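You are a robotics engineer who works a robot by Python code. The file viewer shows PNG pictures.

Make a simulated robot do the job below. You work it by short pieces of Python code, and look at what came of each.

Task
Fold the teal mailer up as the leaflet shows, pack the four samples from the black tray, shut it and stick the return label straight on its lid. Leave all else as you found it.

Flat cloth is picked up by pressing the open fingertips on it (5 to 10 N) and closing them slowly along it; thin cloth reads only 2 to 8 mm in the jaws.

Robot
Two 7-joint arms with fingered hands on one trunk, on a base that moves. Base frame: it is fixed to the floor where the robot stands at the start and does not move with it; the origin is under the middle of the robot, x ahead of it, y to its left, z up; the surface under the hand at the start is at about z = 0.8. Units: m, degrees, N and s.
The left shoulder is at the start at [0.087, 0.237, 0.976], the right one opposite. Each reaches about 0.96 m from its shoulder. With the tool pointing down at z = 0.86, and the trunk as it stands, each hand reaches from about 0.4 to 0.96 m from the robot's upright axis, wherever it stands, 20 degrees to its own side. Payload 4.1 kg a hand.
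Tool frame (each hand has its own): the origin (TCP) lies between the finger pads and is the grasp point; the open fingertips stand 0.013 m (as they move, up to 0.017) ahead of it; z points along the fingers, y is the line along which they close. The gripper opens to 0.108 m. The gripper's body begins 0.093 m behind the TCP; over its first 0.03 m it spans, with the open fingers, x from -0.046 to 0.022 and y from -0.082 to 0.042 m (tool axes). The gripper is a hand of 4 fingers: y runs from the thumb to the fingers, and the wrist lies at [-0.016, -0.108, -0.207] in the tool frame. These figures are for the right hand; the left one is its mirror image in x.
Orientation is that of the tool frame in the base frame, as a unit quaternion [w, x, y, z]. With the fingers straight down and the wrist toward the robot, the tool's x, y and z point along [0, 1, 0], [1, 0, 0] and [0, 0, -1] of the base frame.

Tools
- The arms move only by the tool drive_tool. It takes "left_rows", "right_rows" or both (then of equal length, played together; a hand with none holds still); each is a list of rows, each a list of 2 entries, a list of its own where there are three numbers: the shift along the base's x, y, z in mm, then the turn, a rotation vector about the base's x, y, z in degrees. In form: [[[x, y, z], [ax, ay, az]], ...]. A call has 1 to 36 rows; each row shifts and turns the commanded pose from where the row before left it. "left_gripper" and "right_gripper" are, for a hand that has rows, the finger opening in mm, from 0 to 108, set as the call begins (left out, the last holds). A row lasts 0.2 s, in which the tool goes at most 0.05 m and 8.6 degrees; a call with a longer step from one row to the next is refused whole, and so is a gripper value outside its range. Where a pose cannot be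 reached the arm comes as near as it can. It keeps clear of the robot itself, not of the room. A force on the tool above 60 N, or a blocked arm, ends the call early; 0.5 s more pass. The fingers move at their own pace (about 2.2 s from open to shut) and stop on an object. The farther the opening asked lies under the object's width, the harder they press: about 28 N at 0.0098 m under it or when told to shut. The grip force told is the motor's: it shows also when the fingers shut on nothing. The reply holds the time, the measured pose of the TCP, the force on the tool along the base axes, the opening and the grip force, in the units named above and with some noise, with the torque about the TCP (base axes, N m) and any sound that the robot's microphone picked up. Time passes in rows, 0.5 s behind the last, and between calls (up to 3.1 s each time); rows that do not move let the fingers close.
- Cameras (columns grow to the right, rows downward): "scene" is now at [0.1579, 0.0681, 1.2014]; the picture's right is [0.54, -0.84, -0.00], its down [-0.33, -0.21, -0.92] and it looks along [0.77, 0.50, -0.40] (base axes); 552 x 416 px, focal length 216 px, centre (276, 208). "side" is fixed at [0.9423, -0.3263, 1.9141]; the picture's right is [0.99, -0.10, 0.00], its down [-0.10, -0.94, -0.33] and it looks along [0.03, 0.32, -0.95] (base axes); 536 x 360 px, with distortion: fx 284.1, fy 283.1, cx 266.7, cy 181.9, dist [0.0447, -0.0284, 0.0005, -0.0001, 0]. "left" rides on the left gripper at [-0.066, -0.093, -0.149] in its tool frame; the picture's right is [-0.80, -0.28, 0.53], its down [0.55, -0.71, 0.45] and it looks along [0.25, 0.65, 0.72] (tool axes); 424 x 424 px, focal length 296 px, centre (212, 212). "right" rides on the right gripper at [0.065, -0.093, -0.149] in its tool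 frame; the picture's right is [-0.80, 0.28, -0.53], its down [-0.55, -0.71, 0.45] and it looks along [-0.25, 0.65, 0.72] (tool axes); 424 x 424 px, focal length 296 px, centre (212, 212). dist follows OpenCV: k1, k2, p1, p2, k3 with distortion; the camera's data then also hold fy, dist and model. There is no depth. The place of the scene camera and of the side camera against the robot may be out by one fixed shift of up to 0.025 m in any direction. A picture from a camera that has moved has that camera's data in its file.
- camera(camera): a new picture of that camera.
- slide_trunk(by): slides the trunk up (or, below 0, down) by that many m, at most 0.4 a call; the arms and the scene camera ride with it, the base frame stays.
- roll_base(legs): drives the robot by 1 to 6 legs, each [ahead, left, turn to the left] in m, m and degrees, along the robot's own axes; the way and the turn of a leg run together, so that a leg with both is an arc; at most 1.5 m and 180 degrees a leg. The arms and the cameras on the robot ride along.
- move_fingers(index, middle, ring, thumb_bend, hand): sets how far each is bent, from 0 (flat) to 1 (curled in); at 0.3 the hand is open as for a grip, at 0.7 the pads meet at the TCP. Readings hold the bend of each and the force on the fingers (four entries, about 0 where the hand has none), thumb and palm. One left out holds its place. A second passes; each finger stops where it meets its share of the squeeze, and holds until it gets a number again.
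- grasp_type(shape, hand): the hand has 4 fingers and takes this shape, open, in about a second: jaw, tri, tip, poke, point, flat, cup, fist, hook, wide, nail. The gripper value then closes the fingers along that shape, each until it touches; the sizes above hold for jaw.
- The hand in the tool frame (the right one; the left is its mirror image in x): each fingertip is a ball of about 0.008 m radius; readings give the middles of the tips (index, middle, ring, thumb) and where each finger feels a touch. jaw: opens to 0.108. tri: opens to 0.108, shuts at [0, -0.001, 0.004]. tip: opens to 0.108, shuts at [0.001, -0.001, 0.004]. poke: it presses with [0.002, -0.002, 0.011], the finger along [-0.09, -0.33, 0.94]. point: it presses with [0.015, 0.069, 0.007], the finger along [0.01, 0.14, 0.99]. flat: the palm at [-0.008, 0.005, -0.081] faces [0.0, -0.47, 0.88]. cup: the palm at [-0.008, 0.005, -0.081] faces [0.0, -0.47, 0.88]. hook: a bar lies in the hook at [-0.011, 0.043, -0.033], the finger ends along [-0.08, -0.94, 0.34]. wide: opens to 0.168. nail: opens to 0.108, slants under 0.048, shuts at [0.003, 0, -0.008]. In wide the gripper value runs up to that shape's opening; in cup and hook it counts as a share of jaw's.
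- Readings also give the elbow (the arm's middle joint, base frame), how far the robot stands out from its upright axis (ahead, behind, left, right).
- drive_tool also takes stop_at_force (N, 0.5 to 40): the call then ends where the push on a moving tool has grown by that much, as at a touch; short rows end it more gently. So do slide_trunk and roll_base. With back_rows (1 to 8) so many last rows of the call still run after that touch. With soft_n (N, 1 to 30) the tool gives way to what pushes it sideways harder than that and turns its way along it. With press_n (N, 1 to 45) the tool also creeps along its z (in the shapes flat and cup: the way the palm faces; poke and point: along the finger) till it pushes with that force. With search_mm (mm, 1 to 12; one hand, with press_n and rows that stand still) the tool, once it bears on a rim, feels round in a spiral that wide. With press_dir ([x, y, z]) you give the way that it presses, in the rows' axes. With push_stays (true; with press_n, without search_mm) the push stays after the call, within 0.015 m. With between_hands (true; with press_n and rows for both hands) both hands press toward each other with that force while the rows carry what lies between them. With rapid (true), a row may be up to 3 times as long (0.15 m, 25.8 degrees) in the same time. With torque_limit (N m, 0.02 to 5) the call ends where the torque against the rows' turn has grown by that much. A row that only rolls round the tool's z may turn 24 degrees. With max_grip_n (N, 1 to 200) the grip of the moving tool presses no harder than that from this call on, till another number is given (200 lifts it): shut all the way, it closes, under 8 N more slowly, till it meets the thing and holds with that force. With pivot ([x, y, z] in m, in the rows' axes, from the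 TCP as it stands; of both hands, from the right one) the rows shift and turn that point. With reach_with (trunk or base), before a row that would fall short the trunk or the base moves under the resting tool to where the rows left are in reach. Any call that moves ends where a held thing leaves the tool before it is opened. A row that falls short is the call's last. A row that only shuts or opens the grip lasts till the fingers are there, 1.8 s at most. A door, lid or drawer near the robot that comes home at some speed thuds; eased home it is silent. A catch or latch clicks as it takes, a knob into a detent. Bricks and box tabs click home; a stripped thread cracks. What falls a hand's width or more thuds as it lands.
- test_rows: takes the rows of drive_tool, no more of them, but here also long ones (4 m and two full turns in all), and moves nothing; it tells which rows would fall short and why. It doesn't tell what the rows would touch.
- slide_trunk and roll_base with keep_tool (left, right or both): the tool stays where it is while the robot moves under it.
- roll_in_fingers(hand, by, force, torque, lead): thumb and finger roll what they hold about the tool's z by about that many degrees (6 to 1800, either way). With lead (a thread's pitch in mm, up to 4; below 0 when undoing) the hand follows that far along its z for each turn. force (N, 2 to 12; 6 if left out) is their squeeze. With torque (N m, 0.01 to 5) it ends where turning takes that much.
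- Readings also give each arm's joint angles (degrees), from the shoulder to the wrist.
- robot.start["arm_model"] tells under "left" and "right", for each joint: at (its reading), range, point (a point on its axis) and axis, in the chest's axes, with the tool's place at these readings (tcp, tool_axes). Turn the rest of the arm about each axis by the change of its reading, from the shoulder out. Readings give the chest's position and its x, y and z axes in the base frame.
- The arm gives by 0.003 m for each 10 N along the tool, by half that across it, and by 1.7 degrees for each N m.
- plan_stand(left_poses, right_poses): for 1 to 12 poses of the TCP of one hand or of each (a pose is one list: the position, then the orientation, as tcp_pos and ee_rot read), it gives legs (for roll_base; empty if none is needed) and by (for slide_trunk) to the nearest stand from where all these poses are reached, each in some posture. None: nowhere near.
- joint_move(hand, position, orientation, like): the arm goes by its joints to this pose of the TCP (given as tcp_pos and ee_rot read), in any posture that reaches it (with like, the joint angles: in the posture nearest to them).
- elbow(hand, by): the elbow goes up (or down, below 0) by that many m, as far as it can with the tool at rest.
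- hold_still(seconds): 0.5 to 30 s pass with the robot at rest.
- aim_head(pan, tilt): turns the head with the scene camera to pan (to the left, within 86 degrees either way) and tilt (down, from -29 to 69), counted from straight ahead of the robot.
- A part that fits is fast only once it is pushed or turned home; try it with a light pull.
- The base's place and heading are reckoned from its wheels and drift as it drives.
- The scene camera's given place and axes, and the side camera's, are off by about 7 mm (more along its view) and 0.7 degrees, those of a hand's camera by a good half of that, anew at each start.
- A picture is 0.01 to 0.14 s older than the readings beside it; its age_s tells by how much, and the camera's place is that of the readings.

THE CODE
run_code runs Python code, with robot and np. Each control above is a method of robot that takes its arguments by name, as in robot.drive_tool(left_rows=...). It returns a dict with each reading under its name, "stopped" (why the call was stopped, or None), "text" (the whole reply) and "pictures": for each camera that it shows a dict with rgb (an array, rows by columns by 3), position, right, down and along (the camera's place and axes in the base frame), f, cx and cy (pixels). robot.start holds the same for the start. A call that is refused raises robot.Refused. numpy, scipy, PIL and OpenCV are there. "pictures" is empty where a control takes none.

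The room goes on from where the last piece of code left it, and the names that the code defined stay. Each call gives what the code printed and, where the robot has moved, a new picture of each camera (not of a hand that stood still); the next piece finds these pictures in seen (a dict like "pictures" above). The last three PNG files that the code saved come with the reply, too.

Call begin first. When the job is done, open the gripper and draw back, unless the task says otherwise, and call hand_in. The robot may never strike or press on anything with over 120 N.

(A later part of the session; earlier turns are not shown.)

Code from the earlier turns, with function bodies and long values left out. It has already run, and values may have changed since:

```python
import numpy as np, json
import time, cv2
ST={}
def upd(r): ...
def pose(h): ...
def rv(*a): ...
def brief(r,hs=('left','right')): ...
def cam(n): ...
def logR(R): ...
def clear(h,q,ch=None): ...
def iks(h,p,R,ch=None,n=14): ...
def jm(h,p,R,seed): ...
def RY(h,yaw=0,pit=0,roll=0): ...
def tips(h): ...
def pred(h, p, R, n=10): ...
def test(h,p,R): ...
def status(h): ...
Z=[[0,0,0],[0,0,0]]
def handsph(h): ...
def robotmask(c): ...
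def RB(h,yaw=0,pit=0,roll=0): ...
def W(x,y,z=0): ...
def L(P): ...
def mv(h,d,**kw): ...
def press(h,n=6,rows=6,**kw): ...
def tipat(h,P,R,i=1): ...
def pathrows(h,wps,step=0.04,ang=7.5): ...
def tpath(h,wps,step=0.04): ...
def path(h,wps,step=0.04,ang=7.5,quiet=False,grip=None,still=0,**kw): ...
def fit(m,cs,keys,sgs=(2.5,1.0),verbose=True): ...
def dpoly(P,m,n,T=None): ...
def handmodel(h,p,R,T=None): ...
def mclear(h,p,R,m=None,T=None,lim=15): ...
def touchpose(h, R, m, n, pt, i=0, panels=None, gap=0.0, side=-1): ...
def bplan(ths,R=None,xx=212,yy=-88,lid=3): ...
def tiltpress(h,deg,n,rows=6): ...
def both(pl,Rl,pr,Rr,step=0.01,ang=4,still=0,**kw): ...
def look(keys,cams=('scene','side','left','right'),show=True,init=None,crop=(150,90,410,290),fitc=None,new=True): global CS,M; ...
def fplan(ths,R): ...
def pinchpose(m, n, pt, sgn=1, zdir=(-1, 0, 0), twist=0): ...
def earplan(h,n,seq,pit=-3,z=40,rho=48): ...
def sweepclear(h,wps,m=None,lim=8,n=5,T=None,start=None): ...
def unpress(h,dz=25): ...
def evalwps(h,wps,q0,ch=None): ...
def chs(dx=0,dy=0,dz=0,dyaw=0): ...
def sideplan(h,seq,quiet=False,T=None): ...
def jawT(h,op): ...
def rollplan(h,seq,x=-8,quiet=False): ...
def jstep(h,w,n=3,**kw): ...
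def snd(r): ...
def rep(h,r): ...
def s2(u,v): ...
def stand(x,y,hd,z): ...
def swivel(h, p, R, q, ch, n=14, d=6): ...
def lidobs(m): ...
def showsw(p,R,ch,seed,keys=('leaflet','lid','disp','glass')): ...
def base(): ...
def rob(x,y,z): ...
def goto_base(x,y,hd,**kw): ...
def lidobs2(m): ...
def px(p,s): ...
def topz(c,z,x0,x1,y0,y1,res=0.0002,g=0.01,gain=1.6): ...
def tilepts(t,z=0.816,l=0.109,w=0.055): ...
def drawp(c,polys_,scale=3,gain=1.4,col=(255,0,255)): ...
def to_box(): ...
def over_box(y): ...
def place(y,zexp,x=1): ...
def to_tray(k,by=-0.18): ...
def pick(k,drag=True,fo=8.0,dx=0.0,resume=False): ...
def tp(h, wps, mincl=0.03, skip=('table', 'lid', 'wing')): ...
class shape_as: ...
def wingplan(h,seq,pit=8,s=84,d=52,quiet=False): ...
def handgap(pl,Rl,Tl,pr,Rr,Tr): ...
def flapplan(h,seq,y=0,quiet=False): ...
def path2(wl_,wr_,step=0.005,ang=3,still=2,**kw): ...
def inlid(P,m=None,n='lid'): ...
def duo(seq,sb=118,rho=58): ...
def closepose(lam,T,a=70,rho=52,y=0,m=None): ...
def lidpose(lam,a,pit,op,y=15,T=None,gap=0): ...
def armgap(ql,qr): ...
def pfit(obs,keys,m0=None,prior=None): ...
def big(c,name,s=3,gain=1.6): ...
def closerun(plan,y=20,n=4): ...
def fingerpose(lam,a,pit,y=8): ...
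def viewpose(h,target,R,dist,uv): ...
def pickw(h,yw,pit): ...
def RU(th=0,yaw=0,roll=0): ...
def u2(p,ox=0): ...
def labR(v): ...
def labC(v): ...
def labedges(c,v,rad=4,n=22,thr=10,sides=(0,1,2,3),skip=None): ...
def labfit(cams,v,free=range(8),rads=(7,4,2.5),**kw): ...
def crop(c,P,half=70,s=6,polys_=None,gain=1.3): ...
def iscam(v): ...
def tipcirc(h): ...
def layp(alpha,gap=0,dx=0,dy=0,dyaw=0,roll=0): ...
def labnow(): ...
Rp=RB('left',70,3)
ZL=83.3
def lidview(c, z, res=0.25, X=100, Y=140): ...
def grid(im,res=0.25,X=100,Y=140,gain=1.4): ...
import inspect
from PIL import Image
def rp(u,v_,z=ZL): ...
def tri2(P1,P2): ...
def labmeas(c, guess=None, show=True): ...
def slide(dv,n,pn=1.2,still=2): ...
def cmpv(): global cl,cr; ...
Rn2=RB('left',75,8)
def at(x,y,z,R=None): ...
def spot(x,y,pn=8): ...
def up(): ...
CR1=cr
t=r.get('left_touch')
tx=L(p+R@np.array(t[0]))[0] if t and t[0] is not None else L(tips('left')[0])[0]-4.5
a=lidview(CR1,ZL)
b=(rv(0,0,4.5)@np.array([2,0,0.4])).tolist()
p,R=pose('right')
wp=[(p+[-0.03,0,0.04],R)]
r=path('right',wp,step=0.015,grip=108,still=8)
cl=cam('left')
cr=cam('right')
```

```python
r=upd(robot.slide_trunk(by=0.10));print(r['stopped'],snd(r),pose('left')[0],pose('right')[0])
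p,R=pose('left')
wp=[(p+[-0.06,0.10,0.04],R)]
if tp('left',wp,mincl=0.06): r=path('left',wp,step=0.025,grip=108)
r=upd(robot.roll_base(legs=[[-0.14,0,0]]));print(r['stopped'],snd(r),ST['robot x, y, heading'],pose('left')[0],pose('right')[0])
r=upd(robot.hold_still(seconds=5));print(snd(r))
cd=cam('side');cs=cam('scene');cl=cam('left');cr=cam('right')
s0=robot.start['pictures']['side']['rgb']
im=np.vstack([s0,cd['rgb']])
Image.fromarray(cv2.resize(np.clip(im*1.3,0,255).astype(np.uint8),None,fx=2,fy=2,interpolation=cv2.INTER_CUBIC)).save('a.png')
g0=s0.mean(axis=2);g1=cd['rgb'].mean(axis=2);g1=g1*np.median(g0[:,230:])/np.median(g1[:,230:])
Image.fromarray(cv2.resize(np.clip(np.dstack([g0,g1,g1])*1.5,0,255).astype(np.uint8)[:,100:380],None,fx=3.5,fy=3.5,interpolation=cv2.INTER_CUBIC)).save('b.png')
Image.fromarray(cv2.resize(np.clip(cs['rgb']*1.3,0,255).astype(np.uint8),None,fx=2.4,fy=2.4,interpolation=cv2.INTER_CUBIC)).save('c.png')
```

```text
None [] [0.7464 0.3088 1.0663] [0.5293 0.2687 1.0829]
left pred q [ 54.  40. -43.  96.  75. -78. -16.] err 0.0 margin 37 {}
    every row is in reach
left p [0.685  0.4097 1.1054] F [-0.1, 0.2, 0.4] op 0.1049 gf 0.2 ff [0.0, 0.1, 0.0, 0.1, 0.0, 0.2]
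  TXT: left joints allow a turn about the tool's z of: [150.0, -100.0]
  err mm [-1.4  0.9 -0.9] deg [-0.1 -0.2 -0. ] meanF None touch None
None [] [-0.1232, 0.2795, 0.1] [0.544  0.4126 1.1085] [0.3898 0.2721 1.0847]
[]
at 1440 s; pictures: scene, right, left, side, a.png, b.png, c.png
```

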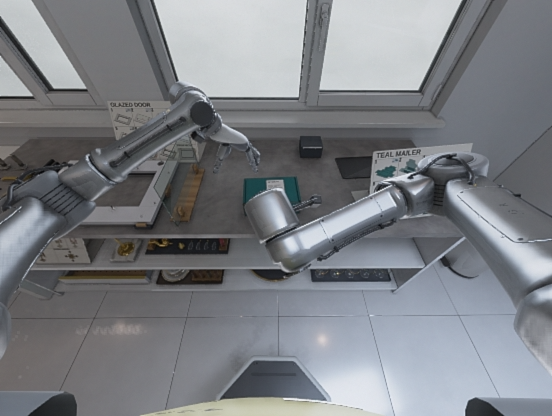

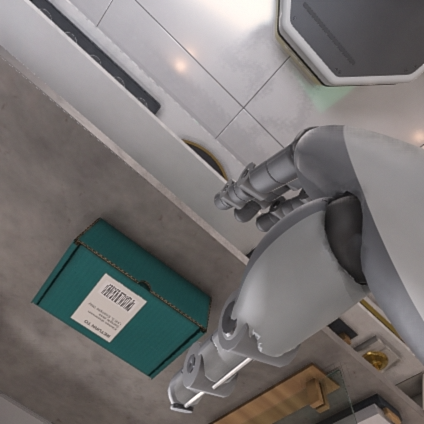

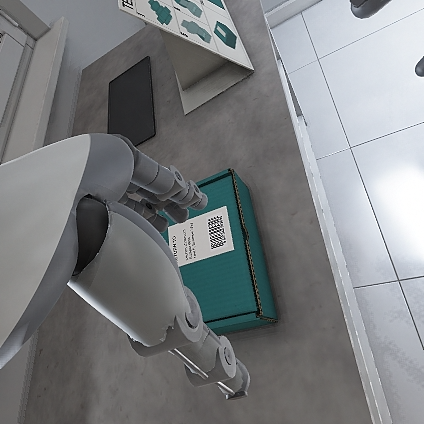

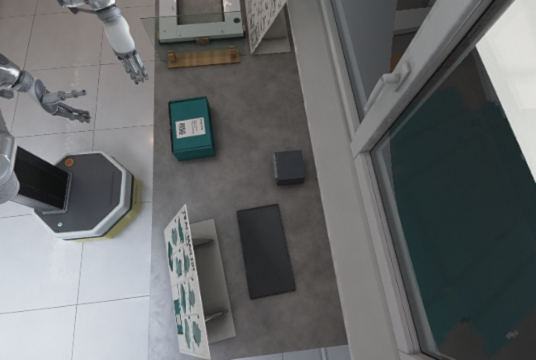

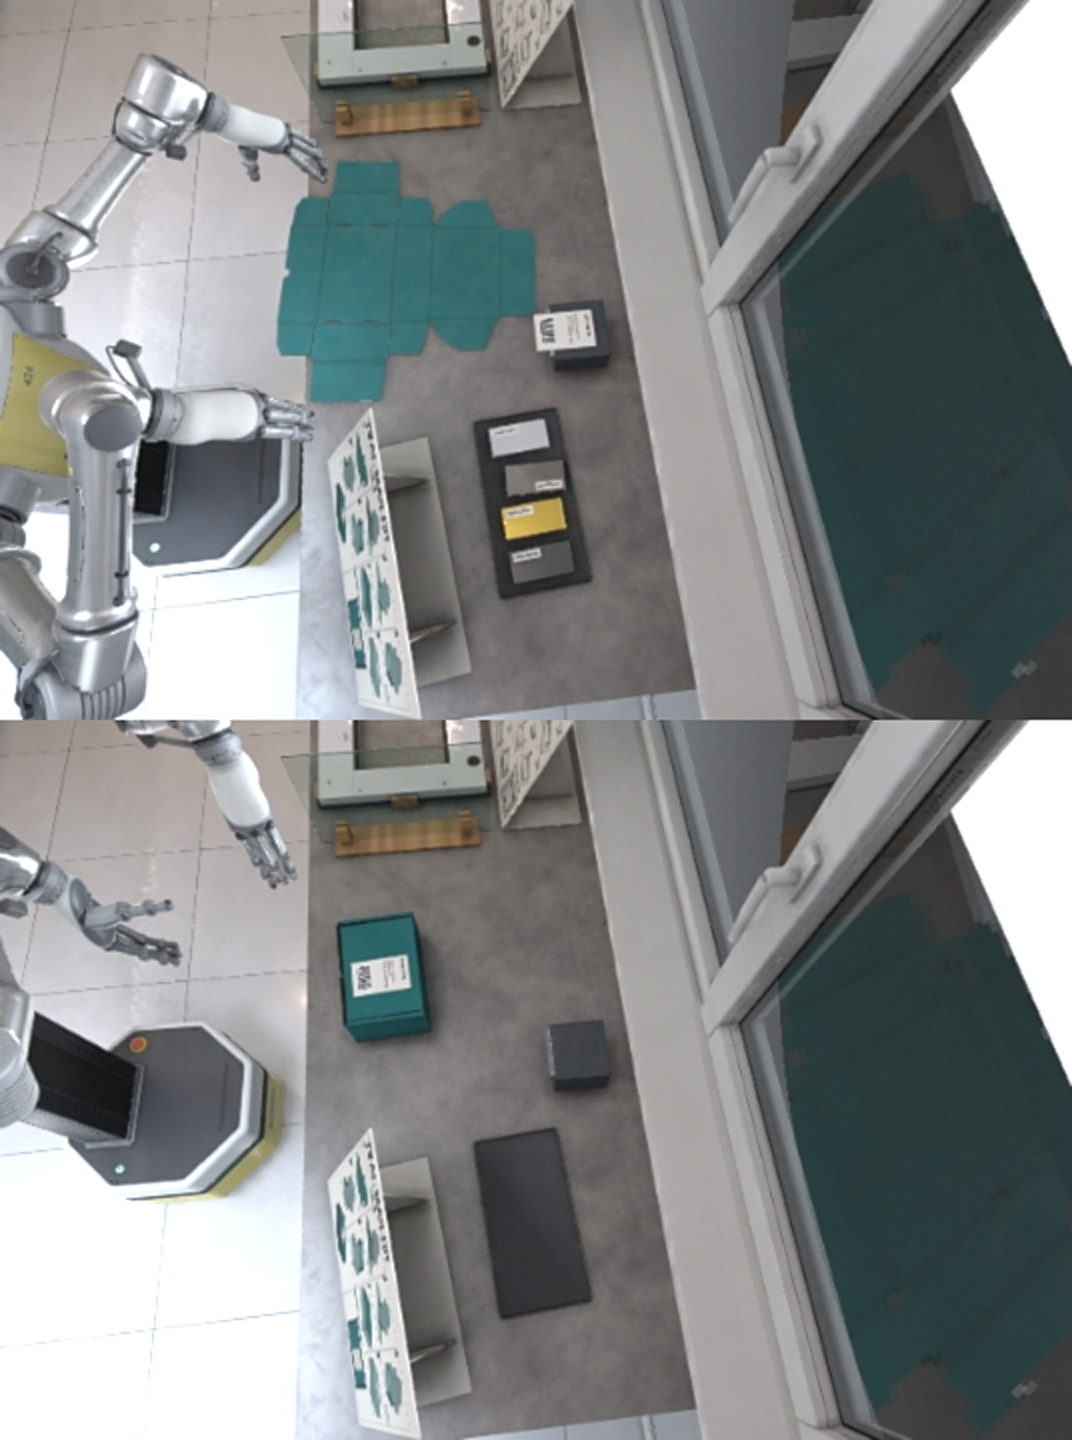

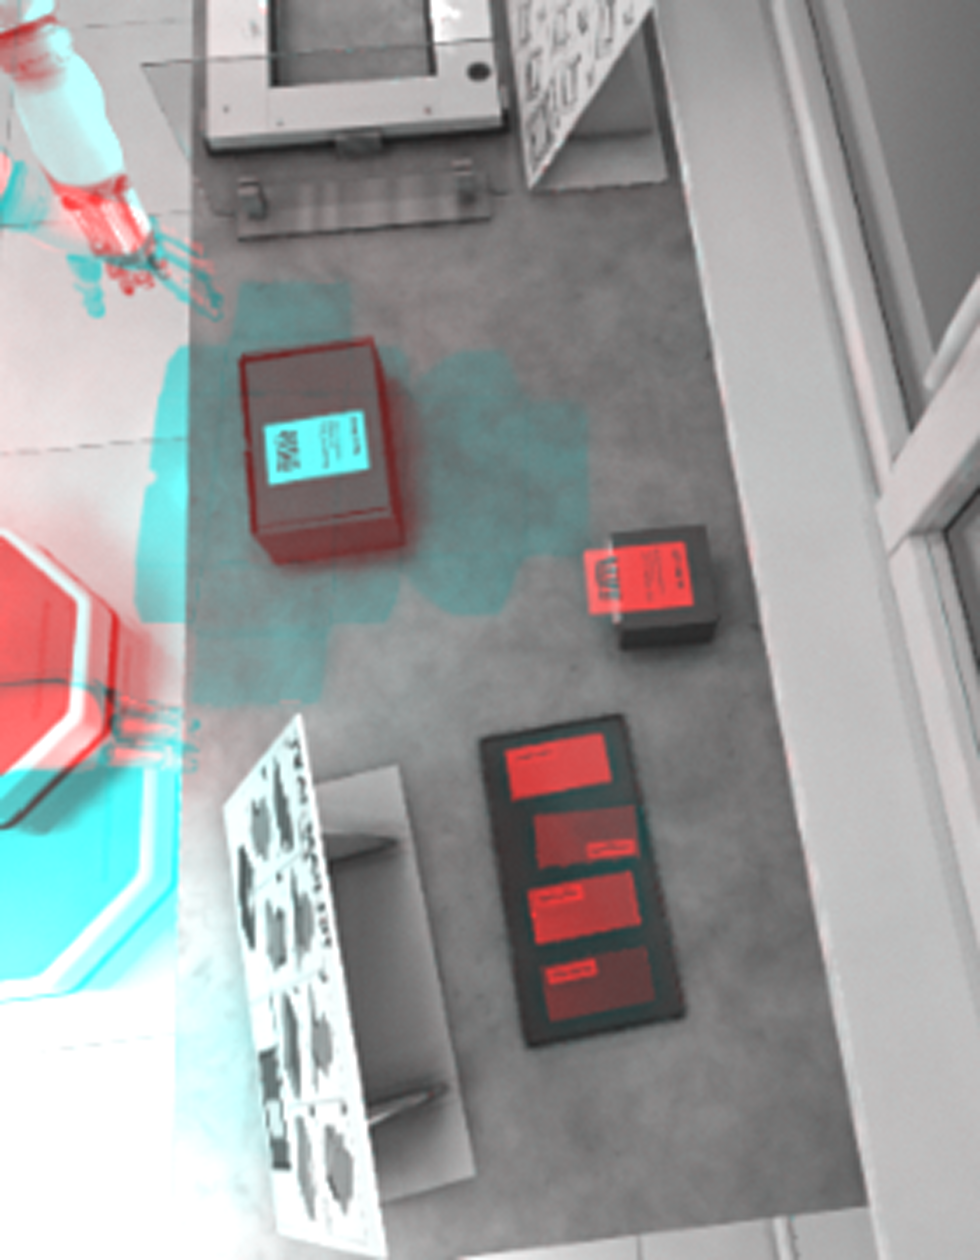

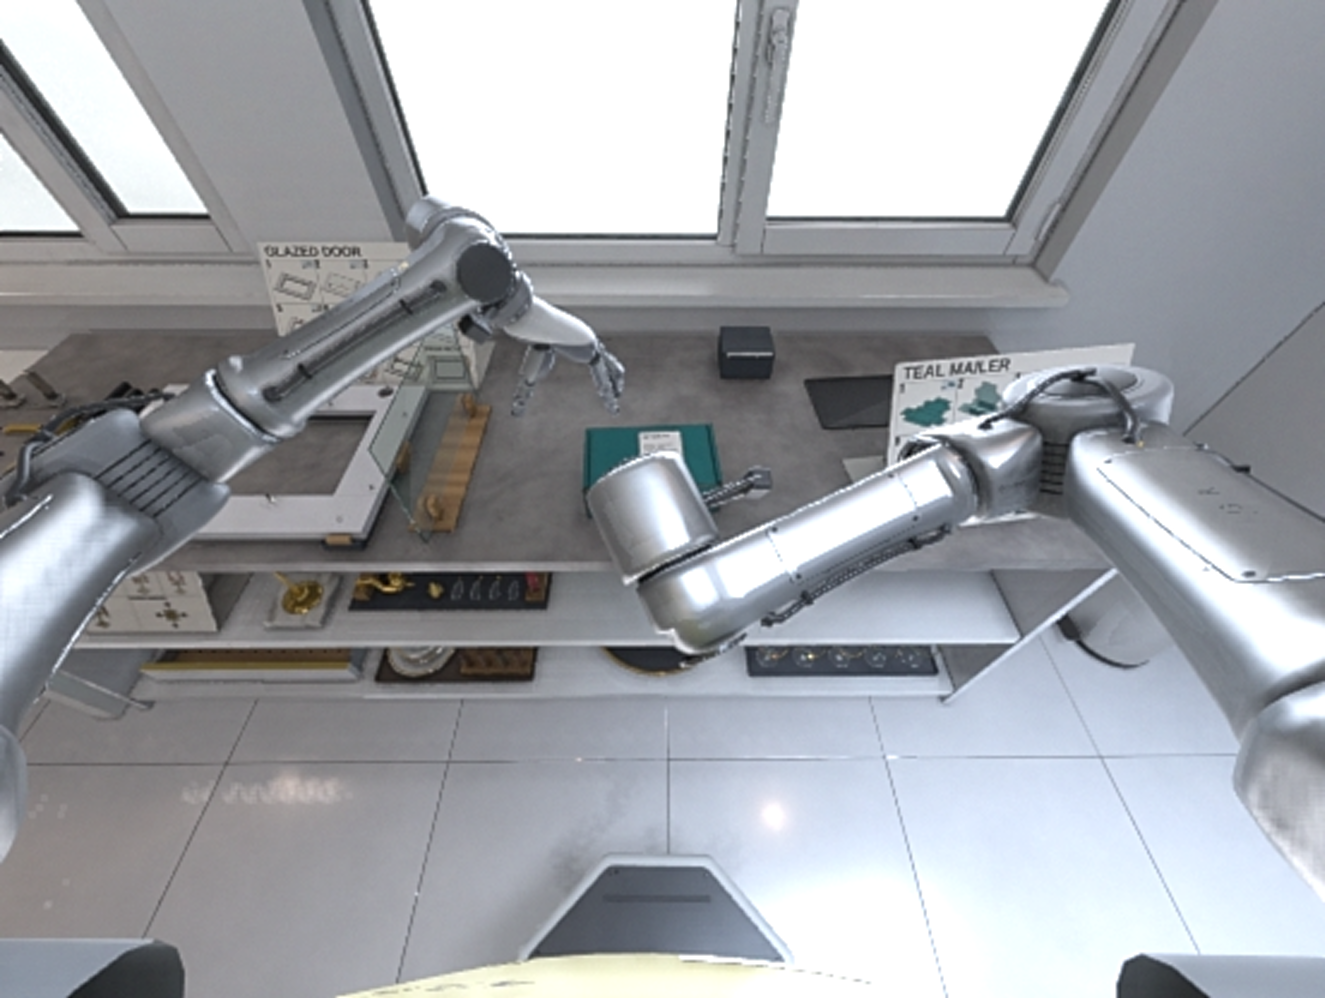

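```python
a0=cam('left')['rgb'].astype(float);b0=cam('right')['rgb'].astype(float)
r=upd(robot.hold_still(seconds=15));print(snd(r),r['left_opening'],r['right_opening'])
cl=cam('left');cr=cam('right')
A=cv2.resize(np.clip(cl['rgb'][150:350,130:330]*1.4,0,255).astype(np.uint8),None,fx=4,fy=4,interpolation=cv2.INTER_CUBIC)
B=cv2.resize(np.clip(cr['rgb'][200:400,20:220]*1.6,0,255).astype(np.uint8),None,fx=4,fy=4,interpolation=cv2.INTER_CUBIC)
Image.fromarray(np.hstack([A,B])).save('a.png')
print(np.abs(cv2.GaussianBlur(cl['rgb']-a0,(5,5),0))[150:350,130:330].max(),np.abs(cv2.GaussianBlur(cr['rgb']-b0,(5,5),0))[200:400,20:220].max())
```

```text
[] 0.1049 0.1053
23.8828125 8.12109375
at 1455 s; pictures: scene, side, a.png
```

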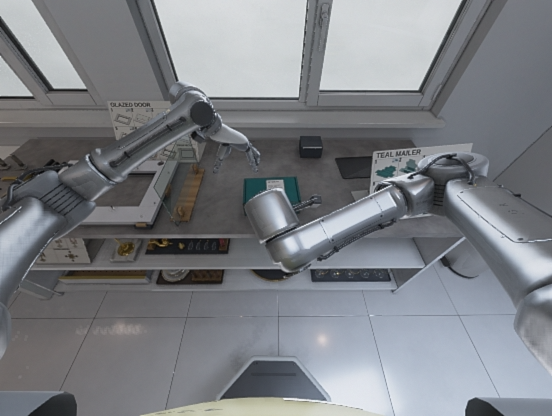

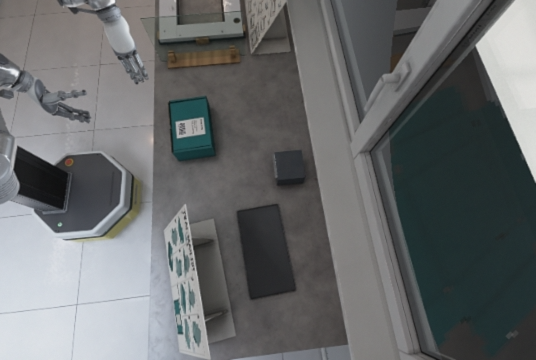

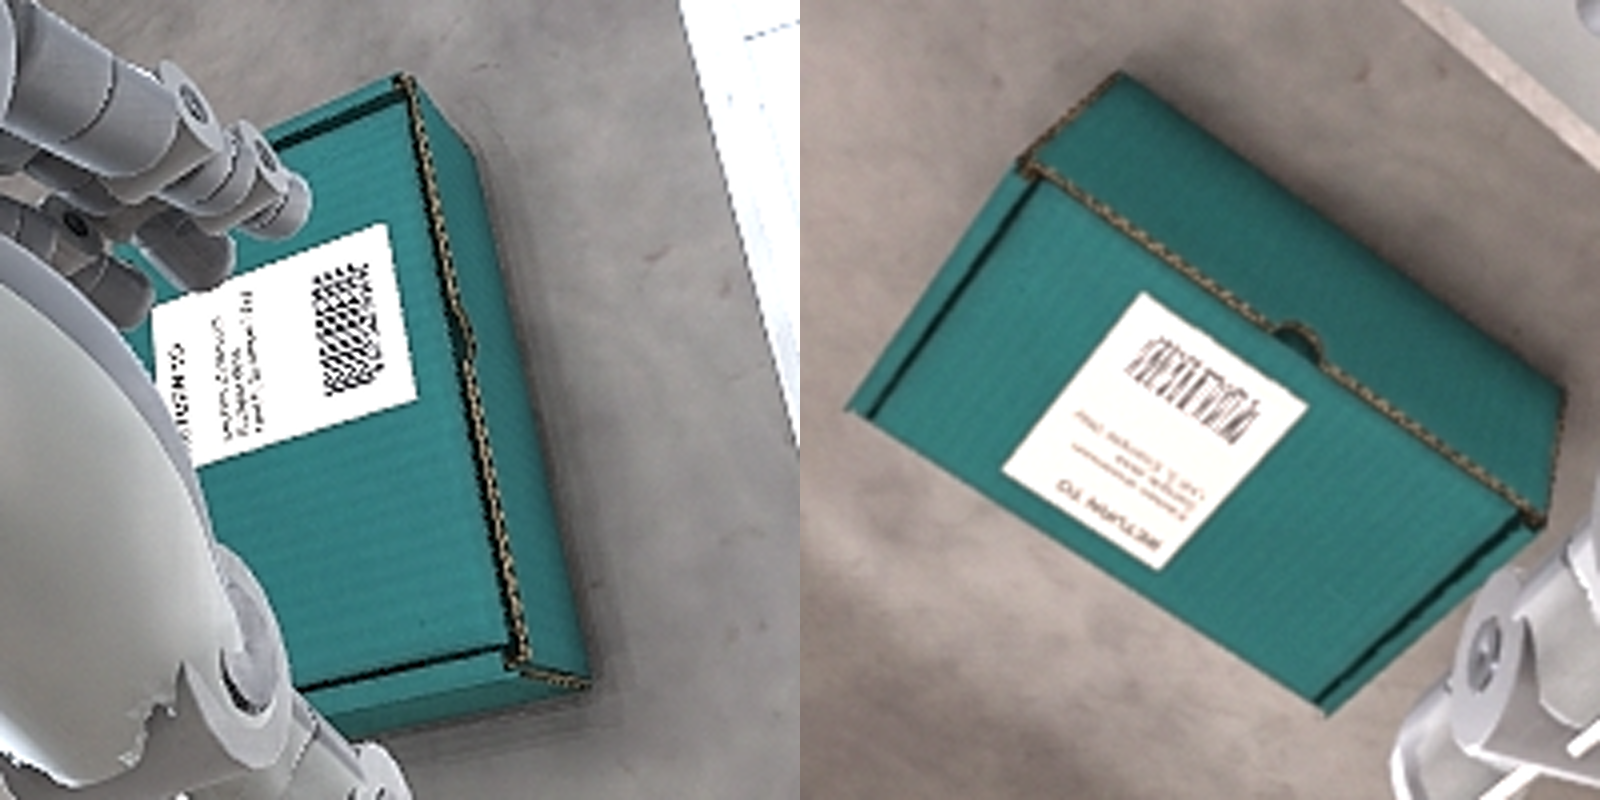

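Request:
hand_in()

```text
Handed in.
```

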